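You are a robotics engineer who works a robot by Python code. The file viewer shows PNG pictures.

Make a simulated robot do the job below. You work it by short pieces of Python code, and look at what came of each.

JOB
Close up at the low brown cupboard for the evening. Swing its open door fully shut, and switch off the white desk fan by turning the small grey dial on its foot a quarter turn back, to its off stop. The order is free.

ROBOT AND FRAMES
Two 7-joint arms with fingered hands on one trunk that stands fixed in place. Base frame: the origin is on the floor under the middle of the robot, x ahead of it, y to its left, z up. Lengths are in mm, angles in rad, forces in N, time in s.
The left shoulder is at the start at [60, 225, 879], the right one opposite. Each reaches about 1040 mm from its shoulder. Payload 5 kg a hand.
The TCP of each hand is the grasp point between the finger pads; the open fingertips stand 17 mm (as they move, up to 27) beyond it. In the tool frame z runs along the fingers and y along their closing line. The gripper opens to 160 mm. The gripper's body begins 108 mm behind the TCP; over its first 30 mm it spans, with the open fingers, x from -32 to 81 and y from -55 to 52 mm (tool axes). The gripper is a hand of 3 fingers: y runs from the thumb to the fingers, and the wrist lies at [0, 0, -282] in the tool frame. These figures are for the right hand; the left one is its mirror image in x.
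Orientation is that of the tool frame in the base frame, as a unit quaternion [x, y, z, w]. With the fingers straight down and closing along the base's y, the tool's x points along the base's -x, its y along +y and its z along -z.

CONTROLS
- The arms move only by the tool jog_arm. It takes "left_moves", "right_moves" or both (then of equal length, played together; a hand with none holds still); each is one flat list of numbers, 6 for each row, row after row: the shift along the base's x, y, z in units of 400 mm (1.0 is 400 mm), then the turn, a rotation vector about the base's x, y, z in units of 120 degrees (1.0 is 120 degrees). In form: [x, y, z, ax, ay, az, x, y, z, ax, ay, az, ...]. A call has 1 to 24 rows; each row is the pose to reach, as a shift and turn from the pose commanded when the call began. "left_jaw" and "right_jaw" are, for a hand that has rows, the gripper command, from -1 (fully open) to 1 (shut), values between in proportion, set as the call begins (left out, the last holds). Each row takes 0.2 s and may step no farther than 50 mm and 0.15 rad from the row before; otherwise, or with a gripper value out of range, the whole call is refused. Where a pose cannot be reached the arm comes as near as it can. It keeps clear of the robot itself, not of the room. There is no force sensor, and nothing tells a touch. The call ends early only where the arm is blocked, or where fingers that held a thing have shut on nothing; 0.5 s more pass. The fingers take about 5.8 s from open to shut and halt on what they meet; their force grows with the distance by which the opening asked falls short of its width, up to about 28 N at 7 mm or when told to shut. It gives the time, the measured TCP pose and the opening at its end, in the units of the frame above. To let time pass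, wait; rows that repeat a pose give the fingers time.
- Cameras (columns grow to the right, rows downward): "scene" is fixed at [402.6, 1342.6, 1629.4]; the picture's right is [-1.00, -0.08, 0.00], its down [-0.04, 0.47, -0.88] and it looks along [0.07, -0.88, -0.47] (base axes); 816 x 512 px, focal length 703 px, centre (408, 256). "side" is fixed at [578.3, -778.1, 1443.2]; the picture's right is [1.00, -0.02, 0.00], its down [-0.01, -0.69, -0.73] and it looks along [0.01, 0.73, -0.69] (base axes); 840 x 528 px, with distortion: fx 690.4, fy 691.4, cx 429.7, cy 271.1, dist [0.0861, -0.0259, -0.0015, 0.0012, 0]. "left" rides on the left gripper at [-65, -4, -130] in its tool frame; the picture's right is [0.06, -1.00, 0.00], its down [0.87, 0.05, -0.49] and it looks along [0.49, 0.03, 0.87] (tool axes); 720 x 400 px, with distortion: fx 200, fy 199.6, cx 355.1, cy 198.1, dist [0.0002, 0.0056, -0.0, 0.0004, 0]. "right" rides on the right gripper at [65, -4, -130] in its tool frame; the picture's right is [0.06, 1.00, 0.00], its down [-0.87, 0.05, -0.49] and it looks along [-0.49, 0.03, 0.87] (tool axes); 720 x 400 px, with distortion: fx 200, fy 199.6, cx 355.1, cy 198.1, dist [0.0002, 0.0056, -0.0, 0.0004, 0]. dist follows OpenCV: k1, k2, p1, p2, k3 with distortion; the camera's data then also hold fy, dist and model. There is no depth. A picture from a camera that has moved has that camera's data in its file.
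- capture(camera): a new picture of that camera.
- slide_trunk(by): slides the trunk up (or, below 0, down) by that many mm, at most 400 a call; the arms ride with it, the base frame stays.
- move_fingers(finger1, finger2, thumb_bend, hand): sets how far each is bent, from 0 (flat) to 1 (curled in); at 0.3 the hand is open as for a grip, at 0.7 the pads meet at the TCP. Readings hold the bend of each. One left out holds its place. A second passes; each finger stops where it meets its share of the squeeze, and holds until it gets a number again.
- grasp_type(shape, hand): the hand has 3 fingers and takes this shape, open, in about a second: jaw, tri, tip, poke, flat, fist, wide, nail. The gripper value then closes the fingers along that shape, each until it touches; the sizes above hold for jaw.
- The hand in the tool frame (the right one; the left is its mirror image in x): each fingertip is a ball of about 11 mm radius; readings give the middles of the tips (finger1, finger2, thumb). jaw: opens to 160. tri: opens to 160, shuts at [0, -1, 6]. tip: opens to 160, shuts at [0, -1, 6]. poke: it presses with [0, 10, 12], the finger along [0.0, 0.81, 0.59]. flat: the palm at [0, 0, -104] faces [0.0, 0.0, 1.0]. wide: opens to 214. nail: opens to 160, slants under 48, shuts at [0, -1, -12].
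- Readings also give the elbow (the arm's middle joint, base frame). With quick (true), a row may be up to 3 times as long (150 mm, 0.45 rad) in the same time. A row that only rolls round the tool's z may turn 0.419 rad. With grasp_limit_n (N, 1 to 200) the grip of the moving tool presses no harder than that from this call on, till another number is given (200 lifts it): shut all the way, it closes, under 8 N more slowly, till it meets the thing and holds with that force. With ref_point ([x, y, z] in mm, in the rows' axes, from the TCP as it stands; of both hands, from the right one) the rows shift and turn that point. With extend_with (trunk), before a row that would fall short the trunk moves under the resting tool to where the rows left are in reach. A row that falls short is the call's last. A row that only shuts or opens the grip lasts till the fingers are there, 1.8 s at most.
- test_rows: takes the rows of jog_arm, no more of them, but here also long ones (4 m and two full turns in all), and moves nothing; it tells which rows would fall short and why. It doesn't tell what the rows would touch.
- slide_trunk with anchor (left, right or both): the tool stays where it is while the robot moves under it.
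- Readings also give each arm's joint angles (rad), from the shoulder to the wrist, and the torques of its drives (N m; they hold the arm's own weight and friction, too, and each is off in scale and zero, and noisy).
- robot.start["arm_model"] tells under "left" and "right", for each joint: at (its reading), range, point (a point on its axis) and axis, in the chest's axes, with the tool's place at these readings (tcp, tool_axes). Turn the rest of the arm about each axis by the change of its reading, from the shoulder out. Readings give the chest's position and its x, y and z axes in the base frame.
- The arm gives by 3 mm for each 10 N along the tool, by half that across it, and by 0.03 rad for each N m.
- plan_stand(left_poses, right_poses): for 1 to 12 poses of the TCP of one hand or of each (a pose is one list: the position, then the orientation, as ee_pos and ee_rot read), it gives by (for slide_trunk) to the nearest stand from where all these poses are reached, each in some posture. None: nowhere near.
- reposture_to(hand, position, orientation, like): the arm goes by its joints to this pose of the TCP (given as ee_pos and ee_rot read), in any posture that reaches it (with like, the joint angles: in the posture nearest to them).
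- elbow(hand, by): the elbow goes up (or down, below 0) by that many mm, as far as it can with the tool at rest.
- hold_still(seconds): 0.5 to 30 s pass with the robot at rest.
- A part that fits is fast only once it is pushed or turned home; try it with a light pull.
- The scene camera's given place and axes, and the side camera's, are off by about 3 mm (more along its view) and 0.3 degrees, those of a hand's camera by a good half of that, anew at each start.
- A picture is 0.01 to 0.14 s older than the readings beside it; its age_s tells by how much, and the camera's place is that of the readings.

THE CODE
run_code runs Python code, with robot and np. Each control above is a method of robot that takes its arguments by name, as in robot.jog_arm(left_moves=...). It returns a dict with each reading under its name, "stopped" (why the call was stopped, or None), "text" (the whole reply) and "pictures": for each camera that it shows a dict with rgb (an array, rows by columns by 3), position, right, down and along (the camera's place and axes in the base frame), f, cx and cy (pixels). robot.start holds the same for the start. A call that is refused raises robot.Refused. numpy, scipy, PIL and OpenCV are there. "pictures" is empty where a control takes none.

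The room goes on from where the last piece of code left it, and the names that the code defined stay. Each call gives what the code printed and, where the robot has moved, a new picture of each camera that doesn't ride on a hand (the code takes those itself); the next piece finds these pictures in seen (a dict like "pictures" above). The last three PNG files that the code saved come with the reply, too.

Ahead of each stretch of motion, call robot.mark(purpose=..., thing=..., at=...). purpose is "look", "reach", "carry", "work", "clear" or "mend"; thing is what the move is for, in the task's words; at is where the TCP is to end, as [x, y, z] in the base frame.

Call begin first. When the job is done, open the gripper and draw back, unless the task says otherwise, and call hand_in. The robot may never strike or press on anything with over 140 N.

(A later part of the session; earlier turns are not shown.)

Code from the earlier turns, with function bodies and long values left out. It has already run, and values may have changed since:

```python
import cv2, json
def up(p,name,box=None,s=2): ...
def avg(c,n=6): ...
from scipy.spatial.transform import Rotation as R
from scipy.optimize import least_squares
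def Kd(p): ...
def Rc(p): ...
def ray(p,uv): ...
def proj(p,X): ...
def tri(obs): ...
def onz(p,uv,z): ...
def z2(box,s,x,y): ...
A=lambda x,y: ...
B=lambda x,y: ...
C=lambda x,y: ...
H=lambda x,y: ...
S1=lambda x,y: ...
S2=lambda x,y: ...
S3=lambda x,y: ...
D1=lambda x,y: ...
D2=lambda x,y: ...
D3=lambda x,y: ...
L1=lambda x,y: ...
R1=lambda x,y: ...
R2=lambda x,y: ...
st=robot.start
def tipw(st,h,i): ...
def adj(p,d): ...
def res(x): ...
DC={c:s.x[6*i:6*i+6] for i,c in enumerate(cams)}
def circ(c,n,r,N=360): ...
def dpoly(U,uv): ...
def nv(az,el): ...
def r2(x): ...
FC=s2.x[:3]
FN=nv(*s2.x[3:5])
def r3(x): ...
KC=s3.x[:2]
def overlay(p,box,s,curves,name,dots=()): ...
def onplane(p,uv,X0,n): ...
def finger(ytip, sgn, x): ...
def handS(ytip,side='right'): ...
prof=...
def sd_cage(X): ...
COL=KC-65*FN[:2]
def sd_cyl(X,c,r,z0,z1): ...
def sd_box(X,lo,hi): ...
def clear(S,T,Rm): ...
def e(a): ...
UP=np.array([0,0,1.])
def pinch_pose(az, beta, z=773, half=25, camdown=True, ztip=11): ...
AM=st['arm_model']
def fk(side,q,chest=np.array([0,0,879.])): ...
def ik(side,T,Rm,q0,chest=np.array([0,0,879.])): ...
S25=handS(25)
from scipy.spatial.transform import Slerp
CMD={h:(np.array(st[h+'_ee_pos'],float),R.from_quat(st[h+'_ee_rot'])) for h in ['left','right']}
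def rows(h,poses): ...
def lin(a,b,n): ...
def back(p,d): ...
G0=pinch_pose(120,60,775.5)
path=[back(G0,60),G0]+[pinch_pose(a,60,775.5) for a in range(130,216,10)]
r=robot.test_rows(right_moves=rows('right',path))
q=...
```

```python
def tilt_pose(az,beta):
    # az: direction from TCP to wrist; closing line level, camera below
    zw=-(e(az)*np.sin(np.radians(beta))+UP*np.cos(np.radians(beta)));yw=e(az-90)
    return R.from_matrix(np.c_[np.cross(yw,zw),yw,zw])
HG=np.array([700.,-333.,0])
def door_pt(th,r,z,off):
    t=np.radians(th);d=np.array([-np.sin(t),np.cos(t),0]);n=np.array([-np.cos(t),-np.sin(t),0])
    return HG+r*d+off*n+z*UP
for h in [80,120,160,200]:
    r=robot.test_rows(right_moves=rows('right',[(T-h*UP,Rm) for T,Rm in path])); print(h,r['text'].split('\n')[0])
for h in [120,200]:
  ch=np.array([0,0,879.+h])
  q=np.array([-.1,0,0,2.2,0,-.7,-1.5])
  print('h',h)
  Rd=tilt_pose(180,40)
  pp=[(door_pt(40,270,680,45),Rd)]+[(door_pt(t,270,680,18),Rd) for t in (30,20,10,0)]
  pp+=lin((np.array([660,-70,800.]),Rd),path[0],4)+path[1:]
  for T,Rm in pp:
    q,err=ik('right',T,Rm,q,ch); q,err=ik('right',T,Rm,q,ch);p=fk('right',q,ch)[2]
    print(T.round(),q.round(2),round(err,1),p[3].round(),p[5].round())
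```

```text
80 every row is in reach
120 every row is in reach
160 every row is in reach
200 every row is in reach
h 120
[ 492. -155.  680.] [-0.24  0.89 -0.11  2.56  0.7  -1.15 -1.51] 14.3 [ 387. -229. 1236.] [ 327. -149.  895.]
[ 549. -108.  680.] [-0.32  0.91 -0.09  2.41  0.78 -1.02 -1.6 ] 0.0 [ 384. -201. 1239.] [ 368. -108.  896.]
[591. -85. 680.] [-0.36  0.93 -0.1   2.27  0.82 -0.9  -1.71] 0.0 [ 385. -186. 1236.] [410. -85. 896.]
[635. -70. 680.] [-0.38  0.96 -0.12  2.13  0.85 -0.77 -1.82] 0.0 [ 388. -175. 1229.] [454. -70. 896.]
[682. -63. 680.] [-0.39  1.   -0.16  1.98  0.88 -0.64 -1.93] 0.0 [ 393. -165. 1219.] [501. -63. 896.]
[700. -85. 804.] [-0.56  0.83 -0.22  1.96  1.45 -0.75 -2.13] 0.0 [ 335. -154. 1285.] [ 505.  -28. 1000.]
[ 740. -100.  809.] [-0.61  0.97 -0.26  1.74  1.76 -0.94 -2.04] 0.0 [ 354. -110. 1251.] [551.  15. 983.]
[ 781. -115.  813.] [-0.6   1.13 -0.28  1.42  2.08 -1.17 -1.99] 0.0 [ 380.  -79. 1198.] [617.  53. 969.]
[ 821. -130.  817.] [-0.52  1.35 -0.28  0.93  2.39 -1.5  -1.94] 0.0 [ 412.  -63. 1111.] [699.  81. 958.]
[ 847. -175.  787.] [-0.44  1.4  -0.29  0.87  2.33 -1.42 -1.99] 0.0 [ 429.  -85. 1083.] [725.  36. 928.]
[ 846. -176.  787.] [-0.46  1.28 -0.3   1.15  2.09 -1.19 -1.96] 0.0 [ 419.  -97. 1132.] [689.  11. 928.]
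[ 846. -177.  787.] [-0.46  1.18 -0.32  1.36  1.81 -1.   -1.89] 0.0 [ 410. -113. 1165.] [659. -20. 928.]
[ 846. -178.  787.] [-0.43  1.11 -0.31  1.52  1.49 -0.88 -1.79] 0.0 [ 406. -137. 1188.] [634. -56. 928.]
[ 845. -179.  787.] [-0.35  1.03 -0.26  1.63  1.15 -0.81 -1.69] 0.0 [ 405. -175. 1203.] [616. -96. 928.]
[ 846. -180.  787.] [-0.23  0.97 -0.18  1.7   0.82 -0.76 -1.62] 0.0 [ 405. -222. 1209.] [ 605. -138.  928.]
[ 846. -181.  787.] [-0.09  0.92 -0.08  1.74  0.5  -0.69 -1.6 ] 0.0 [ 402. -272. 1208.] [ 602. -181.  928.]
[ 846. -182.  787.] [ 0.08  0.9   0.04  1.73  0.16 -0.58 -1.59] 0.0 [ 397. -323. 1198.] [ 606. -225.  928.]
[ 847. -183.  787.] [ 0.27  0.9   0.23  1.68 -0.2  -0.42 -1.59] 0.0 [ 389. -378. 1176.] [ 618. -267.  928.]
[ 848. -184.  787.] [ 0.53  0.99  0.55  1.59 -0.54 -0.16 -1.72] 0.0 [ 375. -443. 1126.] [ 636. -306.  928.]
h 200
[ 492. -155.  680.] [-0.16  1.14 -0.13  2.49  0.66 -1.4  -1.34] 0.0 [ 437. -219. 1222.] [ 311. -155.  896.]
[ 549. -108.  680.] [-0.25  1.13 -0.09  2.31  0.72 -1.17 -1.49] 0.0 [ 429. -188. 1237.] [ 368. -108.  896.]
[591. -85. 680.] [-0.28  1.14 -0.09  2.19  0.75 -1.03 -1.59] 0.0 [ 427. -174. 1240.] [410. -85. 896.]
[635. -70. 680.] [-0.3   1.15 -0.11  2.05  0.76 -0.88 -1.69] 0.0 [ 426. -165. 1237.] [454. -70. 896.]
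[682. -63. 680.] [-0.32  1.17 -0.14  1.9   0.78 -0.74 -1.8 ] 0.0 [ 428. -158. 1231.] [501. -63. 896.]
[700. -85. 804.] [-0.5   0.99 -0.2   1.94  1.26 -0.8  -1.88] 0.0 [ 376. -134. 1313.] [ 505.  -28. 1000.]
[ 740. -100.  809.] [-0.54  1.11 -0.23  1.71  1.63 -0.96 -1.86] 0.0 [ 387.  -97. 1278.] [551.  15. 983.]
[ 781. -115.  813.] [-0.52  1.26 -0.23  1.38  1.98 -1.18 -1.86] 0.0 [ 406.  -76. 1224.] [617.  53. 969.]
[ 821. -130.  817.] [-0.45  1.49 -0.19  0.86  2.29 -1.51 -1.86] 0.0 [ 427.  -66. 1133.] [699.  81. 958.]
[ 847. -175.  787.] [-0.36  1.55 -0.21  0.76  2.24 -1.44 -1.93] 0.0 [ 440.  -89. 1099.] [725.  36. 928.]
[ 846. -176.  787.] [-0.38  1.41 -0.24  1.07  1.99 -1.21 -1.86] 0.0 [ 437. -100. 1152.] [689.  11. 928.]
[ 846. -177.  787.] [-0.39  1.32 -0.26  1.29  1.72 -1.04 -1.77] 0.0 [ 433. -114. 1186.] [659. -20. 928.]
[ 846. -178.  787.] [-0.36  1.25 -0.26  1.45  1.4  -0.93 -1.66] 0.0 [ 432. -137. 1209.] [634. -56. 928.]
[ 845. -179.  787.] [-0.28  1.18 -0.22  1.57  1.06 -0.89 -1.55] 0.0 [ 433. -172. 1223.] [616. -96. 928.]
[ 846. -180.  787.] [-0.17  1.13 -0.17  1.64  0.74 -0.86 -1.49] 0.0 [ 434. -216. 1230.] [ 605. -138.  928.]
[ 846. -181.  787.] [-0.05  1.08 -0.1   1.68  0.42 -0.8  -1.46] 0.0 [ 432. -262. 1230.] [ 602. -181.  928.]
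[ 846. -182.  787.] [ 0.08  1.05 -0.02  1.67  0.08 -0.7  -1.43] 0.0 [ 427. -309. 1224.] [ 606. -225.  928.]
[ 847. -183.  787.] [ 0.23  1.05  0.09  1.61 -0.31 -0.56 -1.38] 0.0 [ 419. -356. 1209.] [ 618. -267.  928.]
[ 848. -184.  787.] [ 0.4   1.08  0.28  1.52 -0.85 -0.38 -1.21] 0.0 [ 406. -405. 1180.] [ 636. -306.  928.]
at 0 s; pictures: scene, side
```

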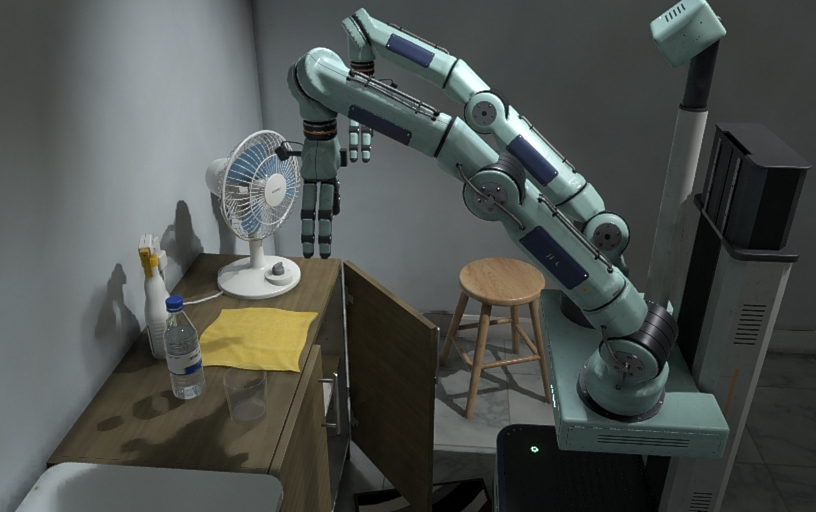

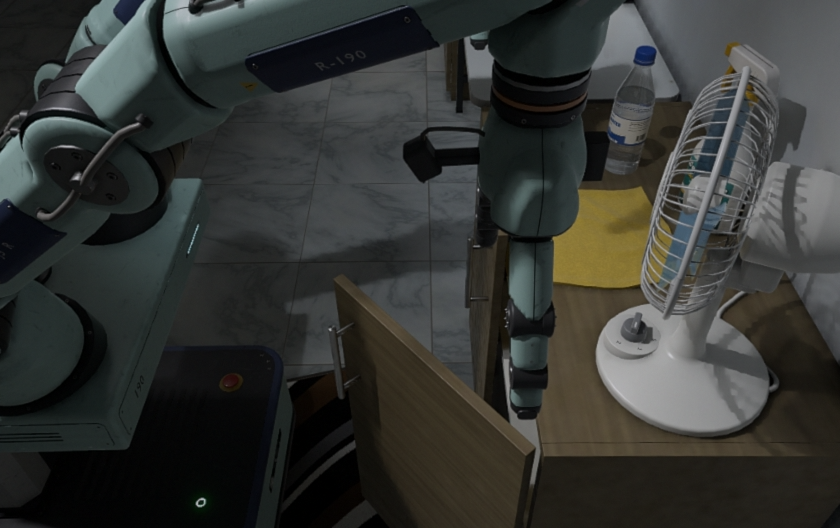

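```python
h=200
Rd=tilt_pose(180,32)
p0=CMD['right']
wp=[(np.array([540,-270,860.]),tilt_pose(180,15)),(np.array([492,-195,730.]),tilt_pose(180,28)),(door_pt(40,265,682,50),Rd)]
ch=np.array([0,0,879.+h])
q=np.array(st['right_joint angles'])
for k in range(1,6): q,_=ik('right',*p0,q,np.array([0,0,879.+h*k/5]))
qs=q.copy()
for T,Rm in lin(p0,wp[0],6)+lin(wp[0],wp[1],4)+lin(wp[1],wp[2],2):
    q,err=ik('right',T,Rm,q,ch); p=fk('right',q,ch)[2]
    print(T.round(),q.round(2),round(err,1),p[3].round(),p[5].round())
for sg in (1,-1):
    pp=[p0]+wp+[(wp[-1][0],Rd*R.from_rotvec([0,0,sg*a])) for a in np.arange(.3,3.01,.3)]
    r=robot.test_rows(right_moves=rows('right',[(T-h*UP,Rm) for T,Rm in pp])); print(r['text'])
print({k:v for k,v in r.items() if k not in('pictures','text')})
```

```text
[ 633. -365. 1006.] [ 0.01  0.49 -0.14  1.46 -0.67  1.32 -1.96] 0.0 [ 282. -347. 1393.] [ 621. -365. 1287.]
[ 615. -346.  977.] [-0.    0.44 -0.14  1.64 -0.64  1.12 -1.83] 0.0 [ 266. -348. 1403.] [ 590. -346. 1257.]
[ 596. -327.  947.] [-0.02  0.41 -0.14  1.8  -0.63  0.93 -1.69] 0.0 [ 255. -347. 1410.] [ 559. -327. 1227.]
[ 577. -308.  918.] [-0.05  0.4  -0.17  1.95 -0.64  0.74 -1.54] 0.0 [ 250. -343. 1415.] [ 528. -308. 1196.]
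[ 559. -289.  889.] [-0.11  0.4  -0.22  2.08 -0.68  0.54 -1.37] 0.0 [ 252. -334. 1417.] [ 498. -289. 1164.]
[ 540. -270.  860.] [-0.24  0.44 -0.35  2.2  -0.74  0.33 -1.16] 0.0 [ 260. -311. 1418.] [ 467. -270. 1132.]
[ 528. -251.  828.] [-0.46  0.55 -0.61  2.3  -0.65  0.04 -1.02] 0.0 [ 283. -255. 1414.] [ 440. -251. 1095.]
[ 516. -232.  795.] [-0.59  0.71 -0.74  2.39 -0.45 -0.25 -0.98] 0.0 [ 309. -195. 1395.] [ 413. -233. 1057.]
[ 504. -214.  762.] [-0.64  0.86 -0.76  2.45 -0.24 -0.51 -0.95] 0.0 [ 335. -146. 1364.] [ 386. -214. 1018.]
[ 492. -195.  730.] [-0.65  1.01 -0.72  2.49 -0.03 -0.76 -0.91] 0.0 [ 358. -104. 1322.] [ 360. -195.  979.]
[ 492. -179.  706.] [-0.66  1.12 -0.68  2.48  0.09 -0.87 -0.87] 0.0 [ 371.  -77. 1290.] [ 351. -179.  950.]
[ 491. -162.  682.] [-0.67  1.22 -0.63  2.46  0.21 -0.98 -0.83] 0.0 [ 378.  -52. 1257.] [ 342. -162.  921.]
every row is in reach
right fingertips at the last pose, as now bent (base frame): [[519.0, -249.0, 490.0], [493.0, -253.0, 474.0], [483.0, -71.0, 470.0]]
every row is in reach
right fingertips at the last pose, as now bent (base frame): [[497.0, -253.0, 476.0], [472.0, -249.0, 461.0], [505.0, -71.0, 484.0]]
{'stopped': None, 'every row is in reach': '', 'right fingertips at the last pose, as now bent (base frame)': [[497.0, -253.0, 476.0], [472.0, -249.0, 461.0], [505.0, -71.0, 484.0]]}
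at 0 s; pictures: scene, side
```

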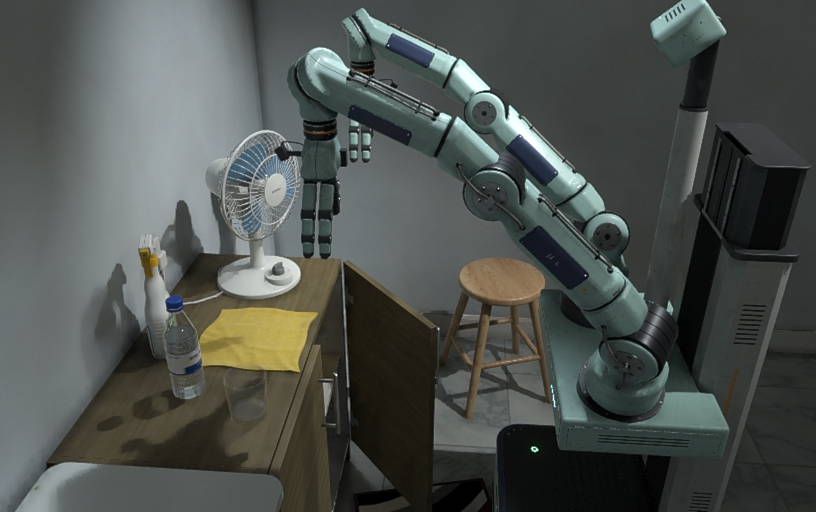

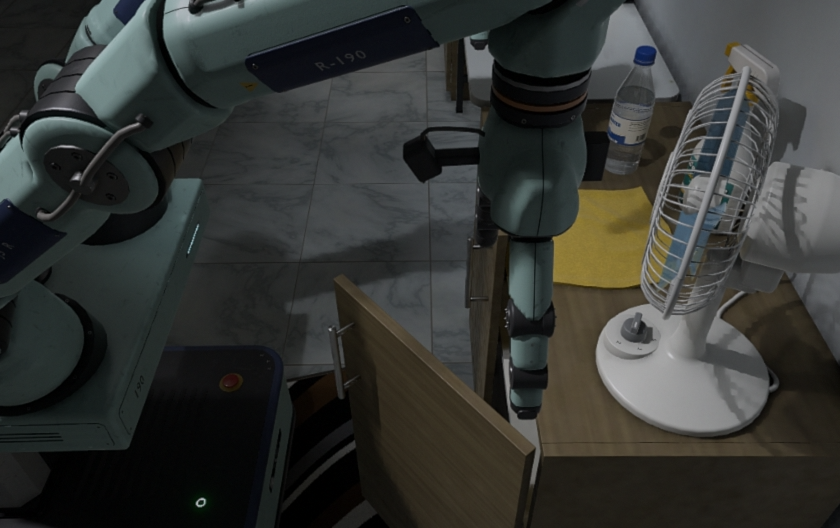

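```python
def show(r,h='right'):
    global last; last=r
    print('stopped',r['stopped'],'t',r['clock'])
    for k in ['ee_pos','ee_rot','opening','bend','fingertips','joint angles','joint torques','elbow']: print(k,r[h+'_'+k])
    print('chest',r['chest position'],'left',r['left_ee_pos'])
robot.mark(purpose="reach",thing="open door of the low brown cupboard",at=[495,-170,682])
r=robot.slide_trunk(by=200,anchor="right"); show(r)
```

```text
stopped None t 3.4
ee_pos [651.5, -385.1, 1033.9]
ee_rot [0.0, 1.0, 0.001, 0.0]
opening 160.2
bend [0.3, 0.3, 0.3]
fingertips [[15.9, 89.9, 5.9], [-14.5, 89.4, 6.5], [0.0, -92.1, 5.0]]
joint angles [0.03, 0.555, -0.141, 1.257, -0.735, 1.538, -2.096]
joint torques [-7.82, -23.12, 4.54, -7.72, -0.02, -0.01, 0.15]
elbow [303.3, -346.7, 1377.3]
chest [-0.2, 0.3, 1078.7] left [652.6, 153.9, 1253.0]
at 3 s; pictures: scene, side
```

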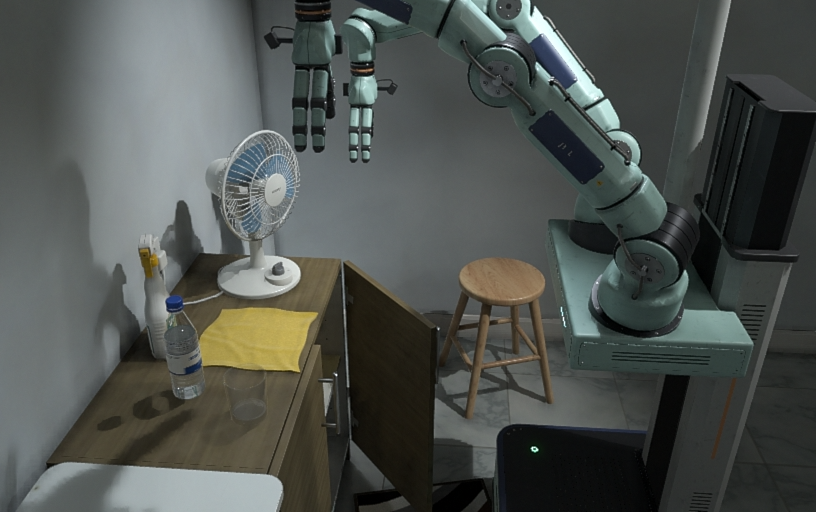

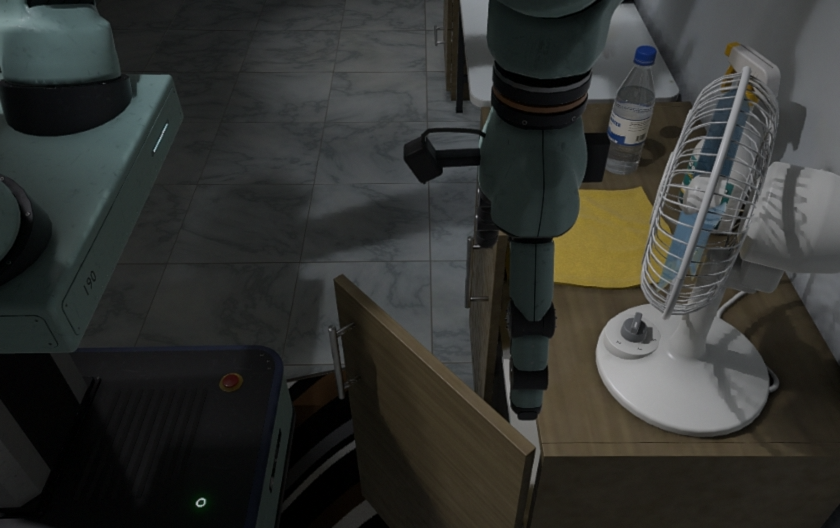

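```python
ch=np.array([0,0,1079.])
CMD['right']=(np.array(r['right_ee_pos']),R.from_quat(r['right_ee_rot']))
qs=np.array(r['right_joint angles'])
def dframe(th):
    t=np.radians(th);return np.array([-np.sin(t),np.cos(t),0]),np.array([-np.cos(t),-np.sin(t),0])
def door_clear(S,T,Rm,th):
    d,n=dframe(th);X=T+Rm.apply(S[:,:3]);L=np.c_[(X-HG)@d,(X-HG)@n,X[:,2]]
    return round((sd_box(L,[0,-17,60],[397,0,720])-S[:,3]).min(),1),round((sd_box(L,[346,0,510],[359,46,677])-S[:,3]).min(),1)
S33=handS(33)
def push_pose(th,gap,rr=255,z=686):
    Rm=tilt_pose(180+th*.45,34)
    d,n=dframe(th);tips=np.array([[15,33,13],[-15,33,13],[0,-34,12]])
    off=11+gap-(Rm.apply(tips)@n).min()
    return door_pt(th,rr,z,off),Rm
pe=push_pose(40,22);print(pe[0],door_clear(S33,*pe,40))
def bez(Pts,t):
    Pts=[np.array(p,float) for p in Pts]
    while len(Pts)>1: Pts=[a*(1-t)+b*t for a,b in zip(Pts,Pts[1:])]
    return Pts[0]
def ease(n,k=.75):
    t=np.linspace(0,1,n+1)[1:]; return (1-k)*t+k*(t*t*(3-2*t))
p0=CMD['right'];sl=Slerp([0,1],R.concatenate([p0[1],pe[1]]))
pa=[(bez([p0[0],[560,-330,950],[480,-215,850],pe[0]],t),sl(t)) for t in ease(21)]
q=qs.copy()
for i,(T,Rm) in enumerate(pa):
    q,err=ik('right',T,Rm,q,ch); p=fk('right',q,ch)[2]
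    print(T.round(),q.round(2),round(err,1),p[3].round(),p[5].round(),door_clear(handS(max(33,91-i*2.6)),T,Rm,40))
pb=[push_pose(t,0) for t in (40,30,20,10,0)]
print([door_clear(S33,*p,t) for p,t in zip(pb,(40,30,20,10,0))])
print(robot.test_rows(right_moves=rows('right',pa+pb[2:]))['text'])
```

```text
[ 487.344  -178.5607  686.    ] (np.float64(22.3), np.float64(36.1))
[ 647. -382. 1030.] [ 0.03  0.53 -0.14  1.3  -0.72  1.5  -2.08] 0.0 [ 297. -349. 1381.] [ 644. -383. 1311.] (np.float64(293.7), np.float64(428.8))
[ 640. -378. 1023.] [ 0.03  0.51 -0.13  1.37 -0.7   1.43 -2.05] 0.0 [ 288. -351. 1387.] [ 633. -379. 1305.] (np.float64(286.4), np.float64(418.9))
[ 631. -371. 1014.] [ 0.03  0.47 -0.12  1.45 -0.68  1.35 -2.  ] 0.0 [ 277. -353. 1394.] [ 618. -374. 1296.] (np.float64(277.4), np.float64(405.5))
[ 619. -363. 1003.] [ 0.04  0.44 -0.11  1.55 -0.66  1.25 -1.96] 0.0 [ 265. -355. 1402.] [ 600. -367. 1284.] (np.float64(266.4), np.float64(389.1))
[ 607. -353.  990.] [ 0.03  0.4  -0.11  1.65 -0.64  1.14 -1.91] 0.0 [ 252. -357. 1409.] [ 580. -359. 1271.] (np.float64(254.0), np.float64(369.5))
[ 594. -341.  976.] [ 0.03  0.37 -0.1   1.76 -0.62  1.02 -1.85] 0.0 [ 240. -358. 1415.] [ 557. -349. 1255.] (np.float64(239.9), np.float64(347.5))
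[ 580. -328.  959.] [ 0.03  0.34 -0.1   1.87 -0.61  0.89 -1.79] 0.0 [ 230. -358. 1420.] [ 534. -338. 1237.] (np.float64(224.0), np.float64(323.3))
[ 565. -314.  941.] [ 0.02  0.32 -0.1   1.98 -0.61  0.75 -1.71] 0.0 [ 223. -358. 1423.] [ 510. -326. 1217.] (np.float64(206.7), np.float64(297.6))
[ 552. -299.  922.] [ 0.    0.31 -0.11  2.08 -0.62  0.61 -1.63] 0.0 [ 219. -357. 1426.] [ 486. -313. 1195.] (np.float64(188.1), np.float64(270.3))
[ 539. -283.  901.] [-0.03  0.31 -0.15  2.18 -0.65  0.46 -1.51] 0.0 [ 221. -352. 1427.] [ 463. -301. 1172.] (np.float64(168.3), np.float64(242.0))
[ 527. -267.  879.] [-0.12  0.34 -0.24  2.27 -0.7   0.29 -1.37] 0.0 [ 229. -341. 1427.] [ 441. -288. 1147.] (np.float64(147.7), np.float64(213.3))
[ 516. -252.  856.] [-0.28  0.4  -0.43  2.35 -0.69  0.09 -1.27] 0.0 [ 245. -312. 1427.] [ 421. -276. 1120.] (np.float64(126.5), np.float64(184.9))
[ 507. -237.  833.] [-0.42  0.49 -0.59  2.41 -0.58 -0.13 -1.25] 0.0 [ 267. -277. 1421.] [ 403. -265. 1093.] (np.float64(104.4), np.float64(156.7))
[ 500. -224.  809.] [-0.46  0.59 -0.65  2.46 -0.45 -0.33 -1.26] 0.0 [ 293. -248. 1408.] [ 387. -255. 1065.] (np.float64(82.5), np.float64(129.5))
[ 494. -213.  786.] [-0.47  0.69 -0.66  2.5  -0.35 -0.51 -1.26] 0.0 [ 319. -226. 1388.] [ 373. -247. 1038.] (np.float64(61.5), np.float64(104.1))
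[ 491. -203.  763.] [-0.45  0.78 -0.64  2.51 -0.25 -0.67 -1.25] 0.0 [ 345. -209. 1365.] [ 362. -241. 1011.] (np.float64(42.9), np.float64(81.8))
[ 488. -195.  742.] [-0.43  0.87 -0.62  2.52 -0.17 -0.81 -1.25] 0.0 [ 367. -197. 1339.] [ 354. -236.  986.] (np.float64(28.6), np.float64(63.0))
[ 487. -188.  723.] [-0.4   0.95 -0.59  2.52 -0.1  -0.93 -1.24] 0.0 [ 386. -189. 1314.] [ 347. -232.  963.] (np.float64(22.4), np.float64(49.4))
[ 487. -184.  707.] [-0.38  1.01 -0.57  2.51 -0.05 -1.02 -1.24] 0.0 [ 400. -184. 1292.] [ 342. -230.  944.] (np.float64(20.9), np.float64(40.9))
[ 487. -180.  694.] [-0.36  1.06 -0.55  2.5  -0.02 -1.08 -1.23] 0.0 [ 410. -181. 1274.] [ 339. -228.  929.] (np.float64(19.9), np.float64(35.0))
[ 487. -179.  686.] [-0.34  1.09 -0.54  2.49  0.   -1.12 -1.23] 0.0 [ 416. -180. 1263.] [ 338. -227.  920.] (np.float64(19.9), np.float64(32.4))
[(np.float64(0.3), np.float64(31.1)), (np.float64(0.4), np.float64(31.8)), (np.float64(0.4), np.float64(32.9)), (np.float64(0.4), np.float64(34.4)), (np.float64(0.4), np.float64(36.3))]
every row is in reach
right fingertips at the last pose, as now bent (base frame): [[661.0, 14.0, 673.0], [686.0, 14.0, 690.0], [673.0, -168.0, 682.0]]
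at 3 s; pictures: scene, side
```

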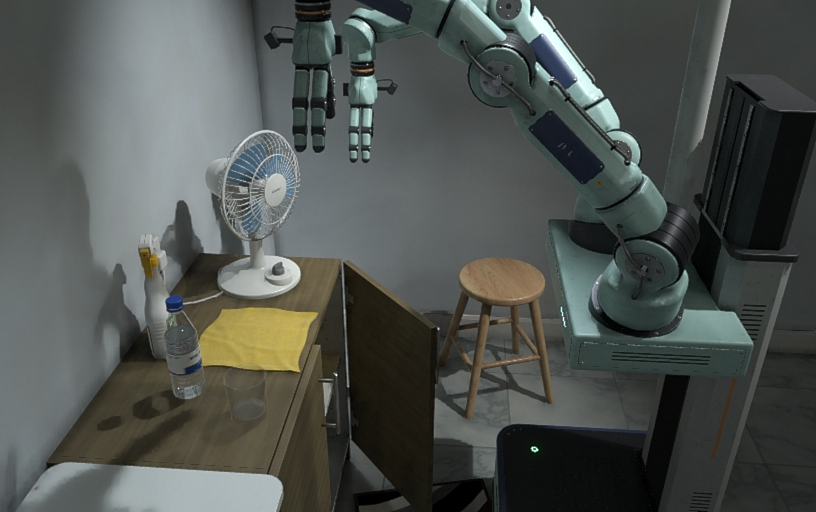

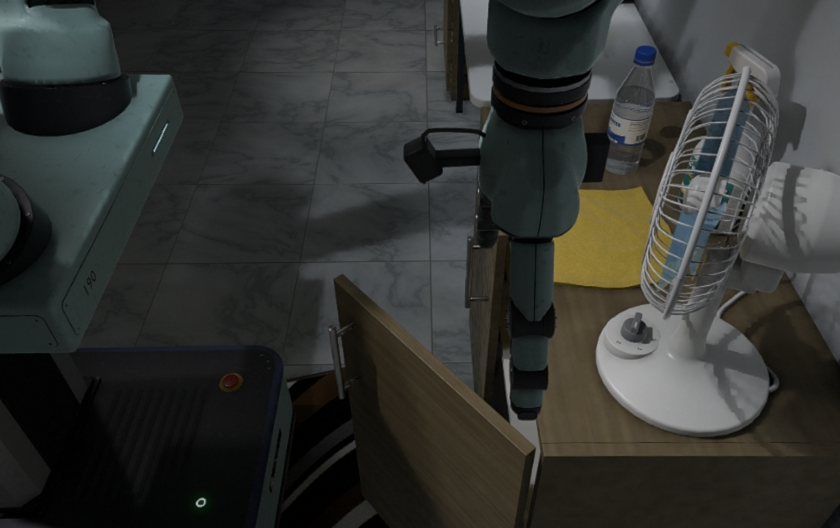

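```python
def go(poses,**kw):
    r=robot.jog_arm(right_moves=rows('right',poses),**kw)
    CMD['right']=poses[-1] if r['stopped'] is None else (np.array(r['right_ee_pos']),R.from_quat(r['right_ee_rot']))
    show(r)
    print('err',(np.array(r['right_ee_pos'])-poses[-1][0]).round(1),np.degrees((R.from_quat(r['right_ee_rot'])*poses[-1][1].inv()).as_rotvec()).round(2))
    return r
robot.mark(purpose="reach",thing="open door of the low brown cupboard",at=pe[0].round().tolist())
r=go(pa,right_jaw=0.45)
print(r['text'][:300])
up(robot.capture(camera='right')['pictures']['right'],'a.png',s=2)
```

```text
stopped None t 8.1
ee_pos [488.1, -176.5, 685.8]
ee_rot [-0.148, 0.944, 0.046, 0.29]
opening 43.8
bend [0.59, 0.59, 0.59]
fingertips [[15.6, 32.1, 5.9], [-15.3, 32.0, 6.5], [0.2, -33.8, 5.5]]
joint angles [-0.433, 1.14, -0.625, 2.485, -0.026, -1.161, -1.096]
joint torques [-6.84, -19.02, -0.52, 2.55, -0.08, -0.7, 0.2]
elbow [412.5, -143.4, 1256.0]
chest [0.0, -0.0, 1078.7] left [652.6, 154.8, 1253.8]
err [ 0.8  2.1 -0.2] [ 0.11 -0.14 -0.16]
clock: 8.1
left_ee_pos: [652.6, 154.8, 1253.8]
left_ee_rot: [0.001, 1.0, 0.0, 0.0]
left_opening: 159.9
left_shape: jaw
left_bend: [0.3, 0.3, 0.3]
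left_fingertips: [[-15.4, 91.8, 5.9], [15.1, 90.5, 6.1], [0.3, -92.3, 5.2]]
left_joint angles: [-0.473, 0.789, -0.428, 0.494, -1.091, 2.571, 0.667]
left_j
at 8 s; pictures: scene, side, a.png
```

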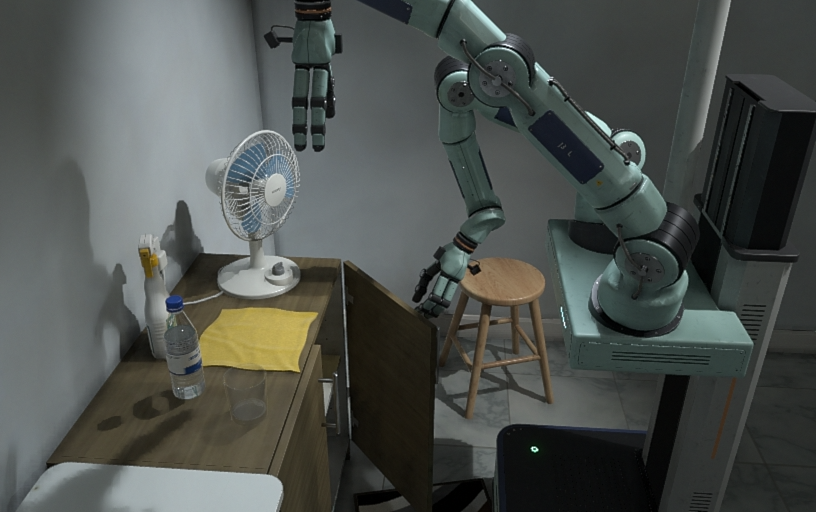

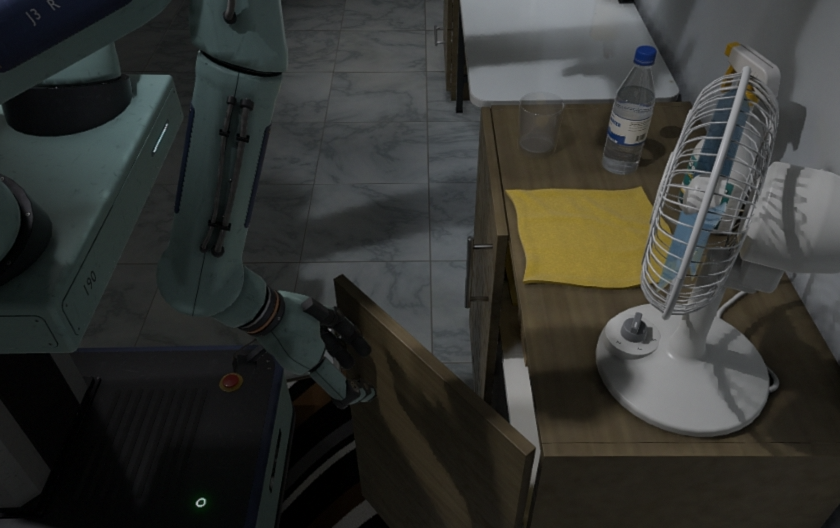

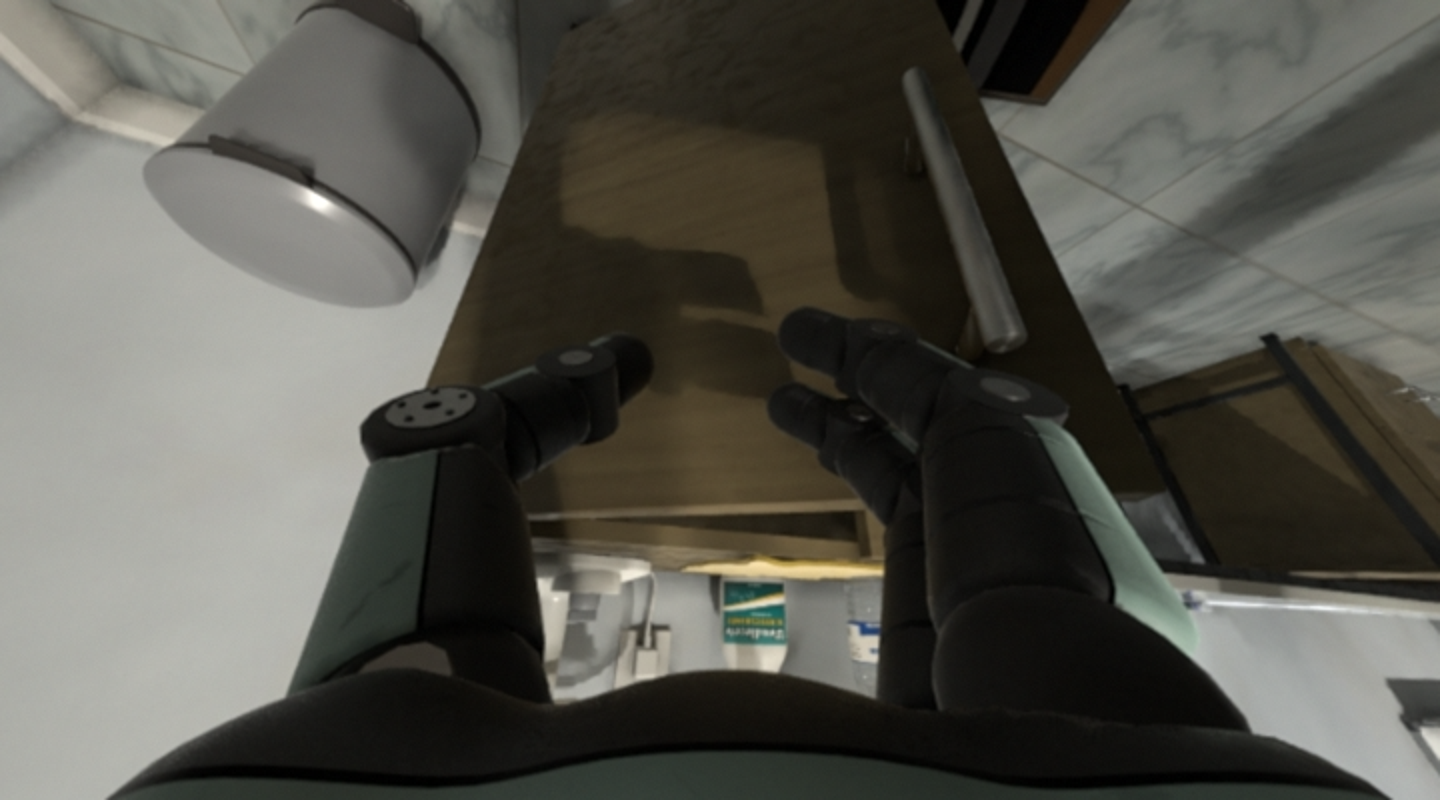

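```python
pr=adj(avg('right'),DC['right'])
T=np.array(r['right_ee_pos']);Rr=R.from_quat(r['right_ee_rot'])
for nm,uv,xx in [('f pip',H(1005,388),29),('f dip',H(882,328),27),('t pip',H(432,405),15),('t dip',H(574,357),13)]:
    print(nm,Rr.inv().apply(onplane(pr,uv,T+Rr.apply([xx,0,0]),Rr.apply([1,0,0]))-T).round())
def finger(ytip,sgn,x):
    u=(91-ytip)/59
    p=[np.array([42.,-104]),np.array([70-8*u,-60.]),np.array([83-36*u,-23.]),np.array([ytip,6.])];S=[]
    for i,(ra,rb) in enumerate([(16,16),(15,14),(13,11)]):
        for t in np.linspace(0,1,5):
            q=p[i]*(1-t)+p[i+1]*t; S.append([x,sgn*q[0],q[1],ra*(1-t)+rb*t])
    return S
def bright(p,g=.6):
    q=dict(p);q['rgb']=(255*(p['rgb']/255.)**g).astype(np.uint8);return q
S33=handS(33)
def sph(p,S,T,Rm): return [circ(X,X-p['position'],s[3],24) for s,X in zip(S,T+Rm.apply(S[:,:3]))]
overlay(bright(pr),(130,100,620,360),3,sph(pr,S33[[4,9,14,19,24,29,34,39,44]],T,Rr),'a.png')
ps=adj(avg('side'),DC['side']);pc=adj(avg('scene'),DC['scene'])
up(bright(ps),'b.png',(200,250,400,420),s=6)
up(bright(pc),'c.png',(400,210,510,330),s=8)
S25=handS(25)
for S in (S25,S33):
  for beta in [55,60,65,70]:
    print(beta,[(az,*[float(v) for v in clear(S,*pinch_pose(az,beta,775,ztip=6)).values()]) for az in (115,120,125,155,205,210,215)])
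```

```text
f pip [ 29.  58. -61.]
f dip [ 27.  49. -21.]
t pip [ 15. -64. -57.]
t dip [ 13. -42. -23.]
55 [(115, 8.0, 11.0, 4.5, 44.0), (120, 11.0, 12.0, 4.5, 44.0), (125, 14.0, 13.0, 4.5, 44.0), (155, 29.0, 21.0, 4.5, 44.0), (205, 21.0, 18.0, 4.5, 44.0), (210, 16.0, 16.0, 4.5, 44.0), (215, 10.0, 14.0, 4.5, 44.0)]
60 [(115, 14.0, 13.0, 4.5, 44.0), (120, 17.0, 14.0, 4.5, 44.0), (125, 20.0, 14.0, 4.5, 44.0), (155, 34.0, 23.0, 4.5, 44.0), (205, 32.0, 18.0, 4.5, 44.0), (210, 27.0, 16.0, 4.5, 44.0), (215, 21.0, 14.0, 4.5, 44.0)]
65 [(115, 20.0, 15.0, 4.5, 35.0), (120, 23.0, 16.0, 4.5, 35.0), (125, 26.0, 17.0, 4.5, 35.0), (155, 37.0, 26.0, 4.5, 35.0), (205, 43.0, 18.0, 4.5, 35.0), (210, 38.0, 16.0, 4.5, 35.0), (215, 33.0, 14.0, 4.5, 35.0)]
70 [(115, 26.0, 17.0, 4.5, 21.0), (120, 28.0, 18.0, 4.5, 21.0), (125, 30.0, 19.0, 4.5, 21.0), (155, 40.0, 28.0, 4.5, 21.0), (205, 48.0, 18.0, 4.5, 21.0), (210, 49.0, 16.0, 4.5, 21.0), (215, 45.0, 14.0, 4.5, 21.0)]
55 [(115, 7.0, 6.0, 2.6, 42.0), (120, 10.0, 7.0, 2.6, 42.0), (125, 13.0, 9.0, 2.6, 42.0), (155, 29.0, 23.0, 2.6, 42.0), (205, 21.0, 16.0, 2.6, 42.0), (210, 16.0, 13.0, 2.6, 42.0), (215, 10.0, 11.0, 2.6, 42.0)]
60 [(115, 13.0, 8.0, 2.5, 42.0), (120, 16.0, 10.0, 2.5, 42.0), (125, 19.0, 11.0, 2.5, 42.0), (155, 33.0, 25.0, 2.5, 42.0), (205, 32.0, 16.0, 2.5, 42.0), (210, 27.0, 13.0, 2.5, 42.0), (215, 21.0, 11.0, 2.5, 42.0)]
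65 [(115, 20.0, 10.0, 2.4, 35.0), (120, 23.0, 12.0, 2.4, 35.0), (125, 25.0, 14.0, 2.4, 35.0), (155, 36.0, 28.0, 2.4, 35.0), (205, 43.0, 16.0, 2.4, 35.0), (210, 38.0, 13.0, 2.4, 35.0), (215, 33.0, 10.0, 2.4, 35.0)]
70 [(115, 25.0, 12.0, 2.3, 21.0), (120, 27.0, 14.0, 2.3, 21.0), (125, 29.0, 16.0, 2.3, 21.0), (155, 39.0, 30.0, 2.3, 21.0), (205, 50.0, 16.0, 2.3, 21.0), (210, 49.0, 13.0, 2.3, 21.0), (215, 45.0, 10.0, 2.3, 21.0)]
at 8 s; pictures: a.png, b.png, c.png
```

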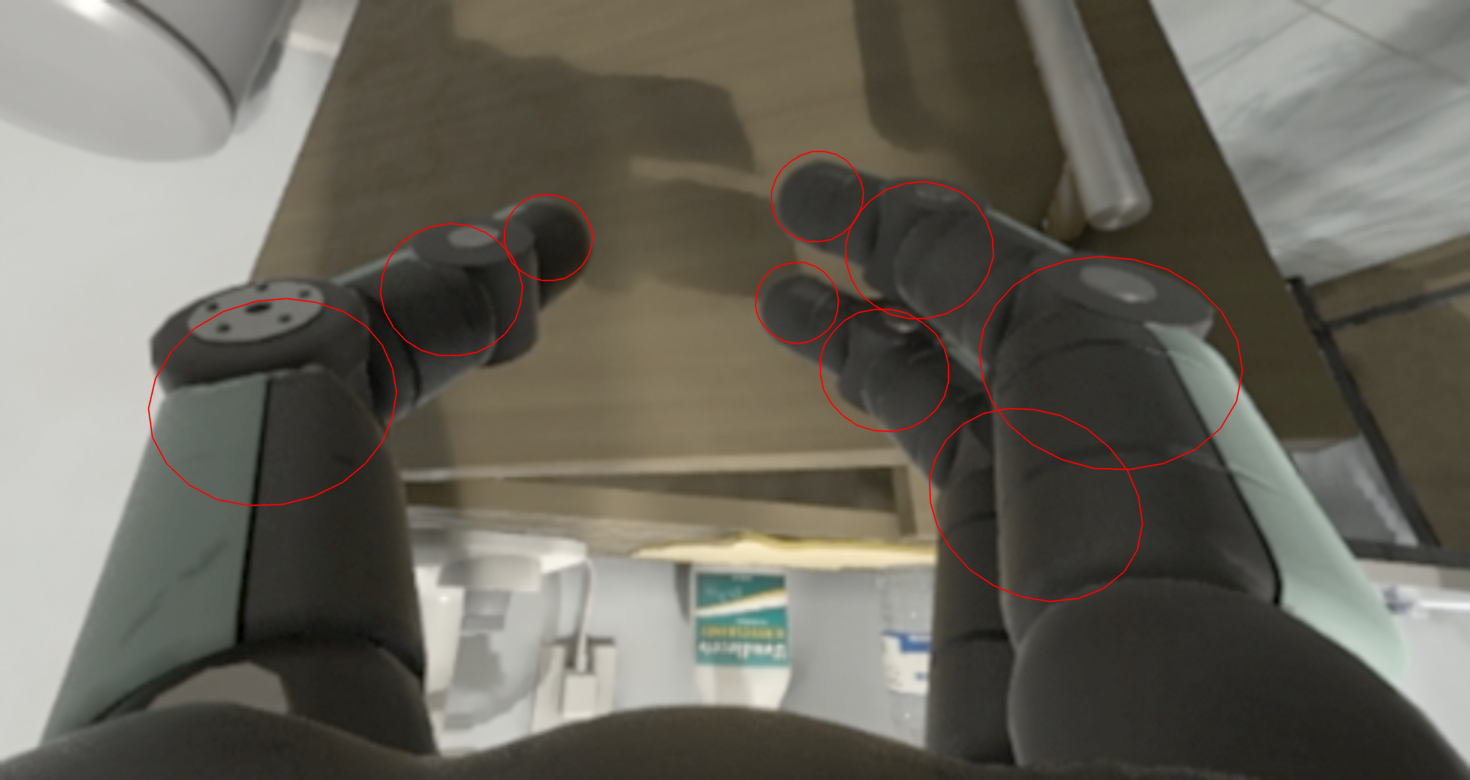

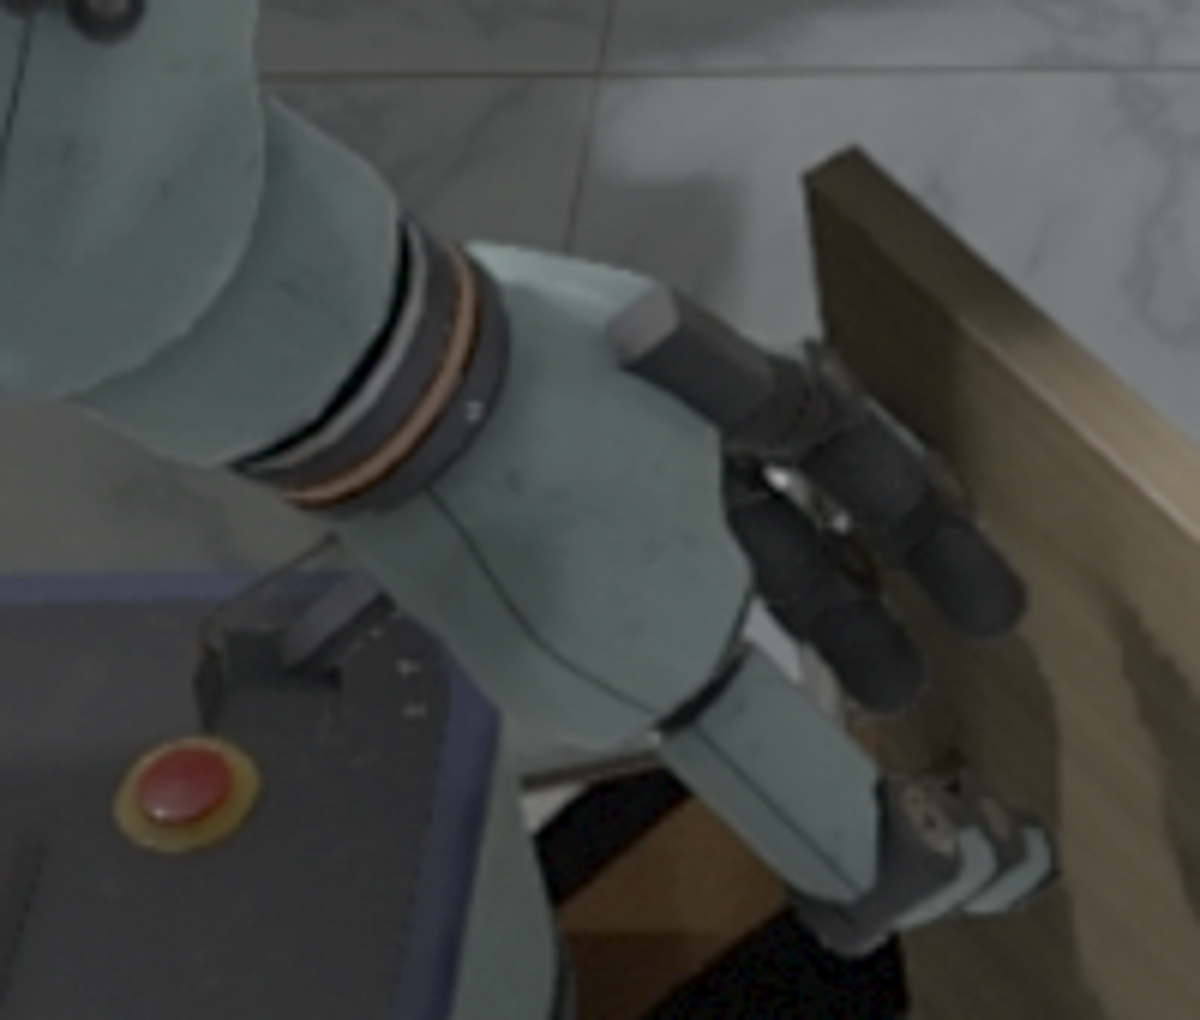

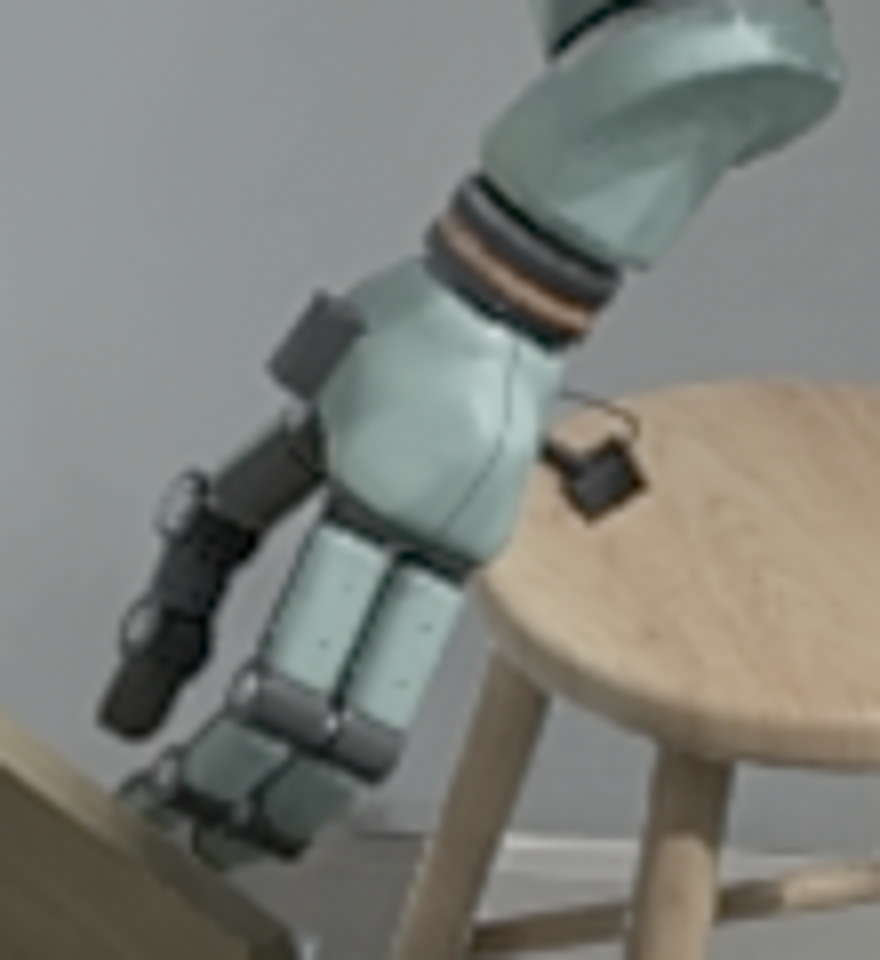

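```python
TIPS=np.array([[15,32.5,6],[-15,32.5,6],[0,-33.8,5.5]])
def push_pose(th,gap):
    Rm=tilt_pose(180+th*.45,34+(40-th)*.3)
    d,n=dframe(th)
    off=11+gap-(Rm.apply(TIPS)@n).min()
    return door_pt(th,255,686-(40-th)*.08,off),Rm
Ltot=27+np.radians(40)*255
pb=[]
for t in np.linspace(0,1,25)[1:]:
    s_=Ltot*(0.18*t+0.82*(t*t*(3-2*t)) + 0.35*t*(1-t)**2)
    pb.append(push_pose(40,27-s_) if s_<27 else push_pose(40-np.degrees((s_-27)/255),0))
print(np.round([np.linalg.norm(a[0]-b[0]) for a,b in zip([CMD['right']]+pb,pb)],1))
print([door_clear(S33,*push_pose(t,0),t) for t in (40,30,20,10,0)])
t_=robot.test_rows(right_moves=rows('right',pb))['text'];print(t_)
if t_.startswith('every'):
    robot.mark(purpose="work",thing="open door of the low brown cupboard",at=pb[-1][0].round().tolist())
    r=go(pb)
    ps=adj(avg('side'),DC['side']);pc=adj(avg('scene'),DC['scene']);pl=adj(avg('left'),DC['left'])
    up(bright(ps),'a.png',(420,190,580,480),s=4)
    up(bright(pc),'b.png',(290,250,400,440),s=6)
    up(bright(pl),'c.png',(280,40,600,160),s=5)
```

```text
[ 4.   6.3  7.3  8.2  9.6 10.3 11.  11.4 11.8 12.1 12.2 12.2 12.1 11.8 11.4 11.  10.3  9.6  8.7  7.7  6.6  5.3  4.   2.5]
[(np.float64(-0.2), np.float64(27.9)), (np.float64(-0.1), np.float64(27.3)), (np.float64(-0.1), np.float64(27.8)), (np.float64(-0.0), np.float64(29.1)), (np.float64(0.0), np.float64(31.2))]
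every row is in reach
right fingertips at the last pose, as now bent (base frame): [[669.0, -44.0, 668.0], [690.0, -44.0, 690.0], [678.0, -110.0, 680.0]]
stopped None t 13.3
ee_pos [669.6, -75.5, 682.2]
ee_rot [-0.003, 0.921, 0.001, 0.389]
opening 44.0
bend [0.59, 0.6, 0.59]
fingertips [[15.6, 32.1, 5.9], [-15.2, 30.9, 6.7], [0.2, -33.8, 5.5]]
joint angles [-0.679, 1.326, -0.565, 1.986, 0.426, -0.78, -1.056]
joint torques [-7.04, -28.37, -5.31, -6.18, 0.82, -2.51, 0.35]
elbow [379.2, -26.5, 1219.2]
chest [-0.7, 0.4, 1078.7] left [652.2, 155.2, 1252.8]
err [-4.7  2.5 -0.6] [-0.03  0.2   0.36]
at 13 s; pictures: scene, side, a.png, b.png, c.png
```

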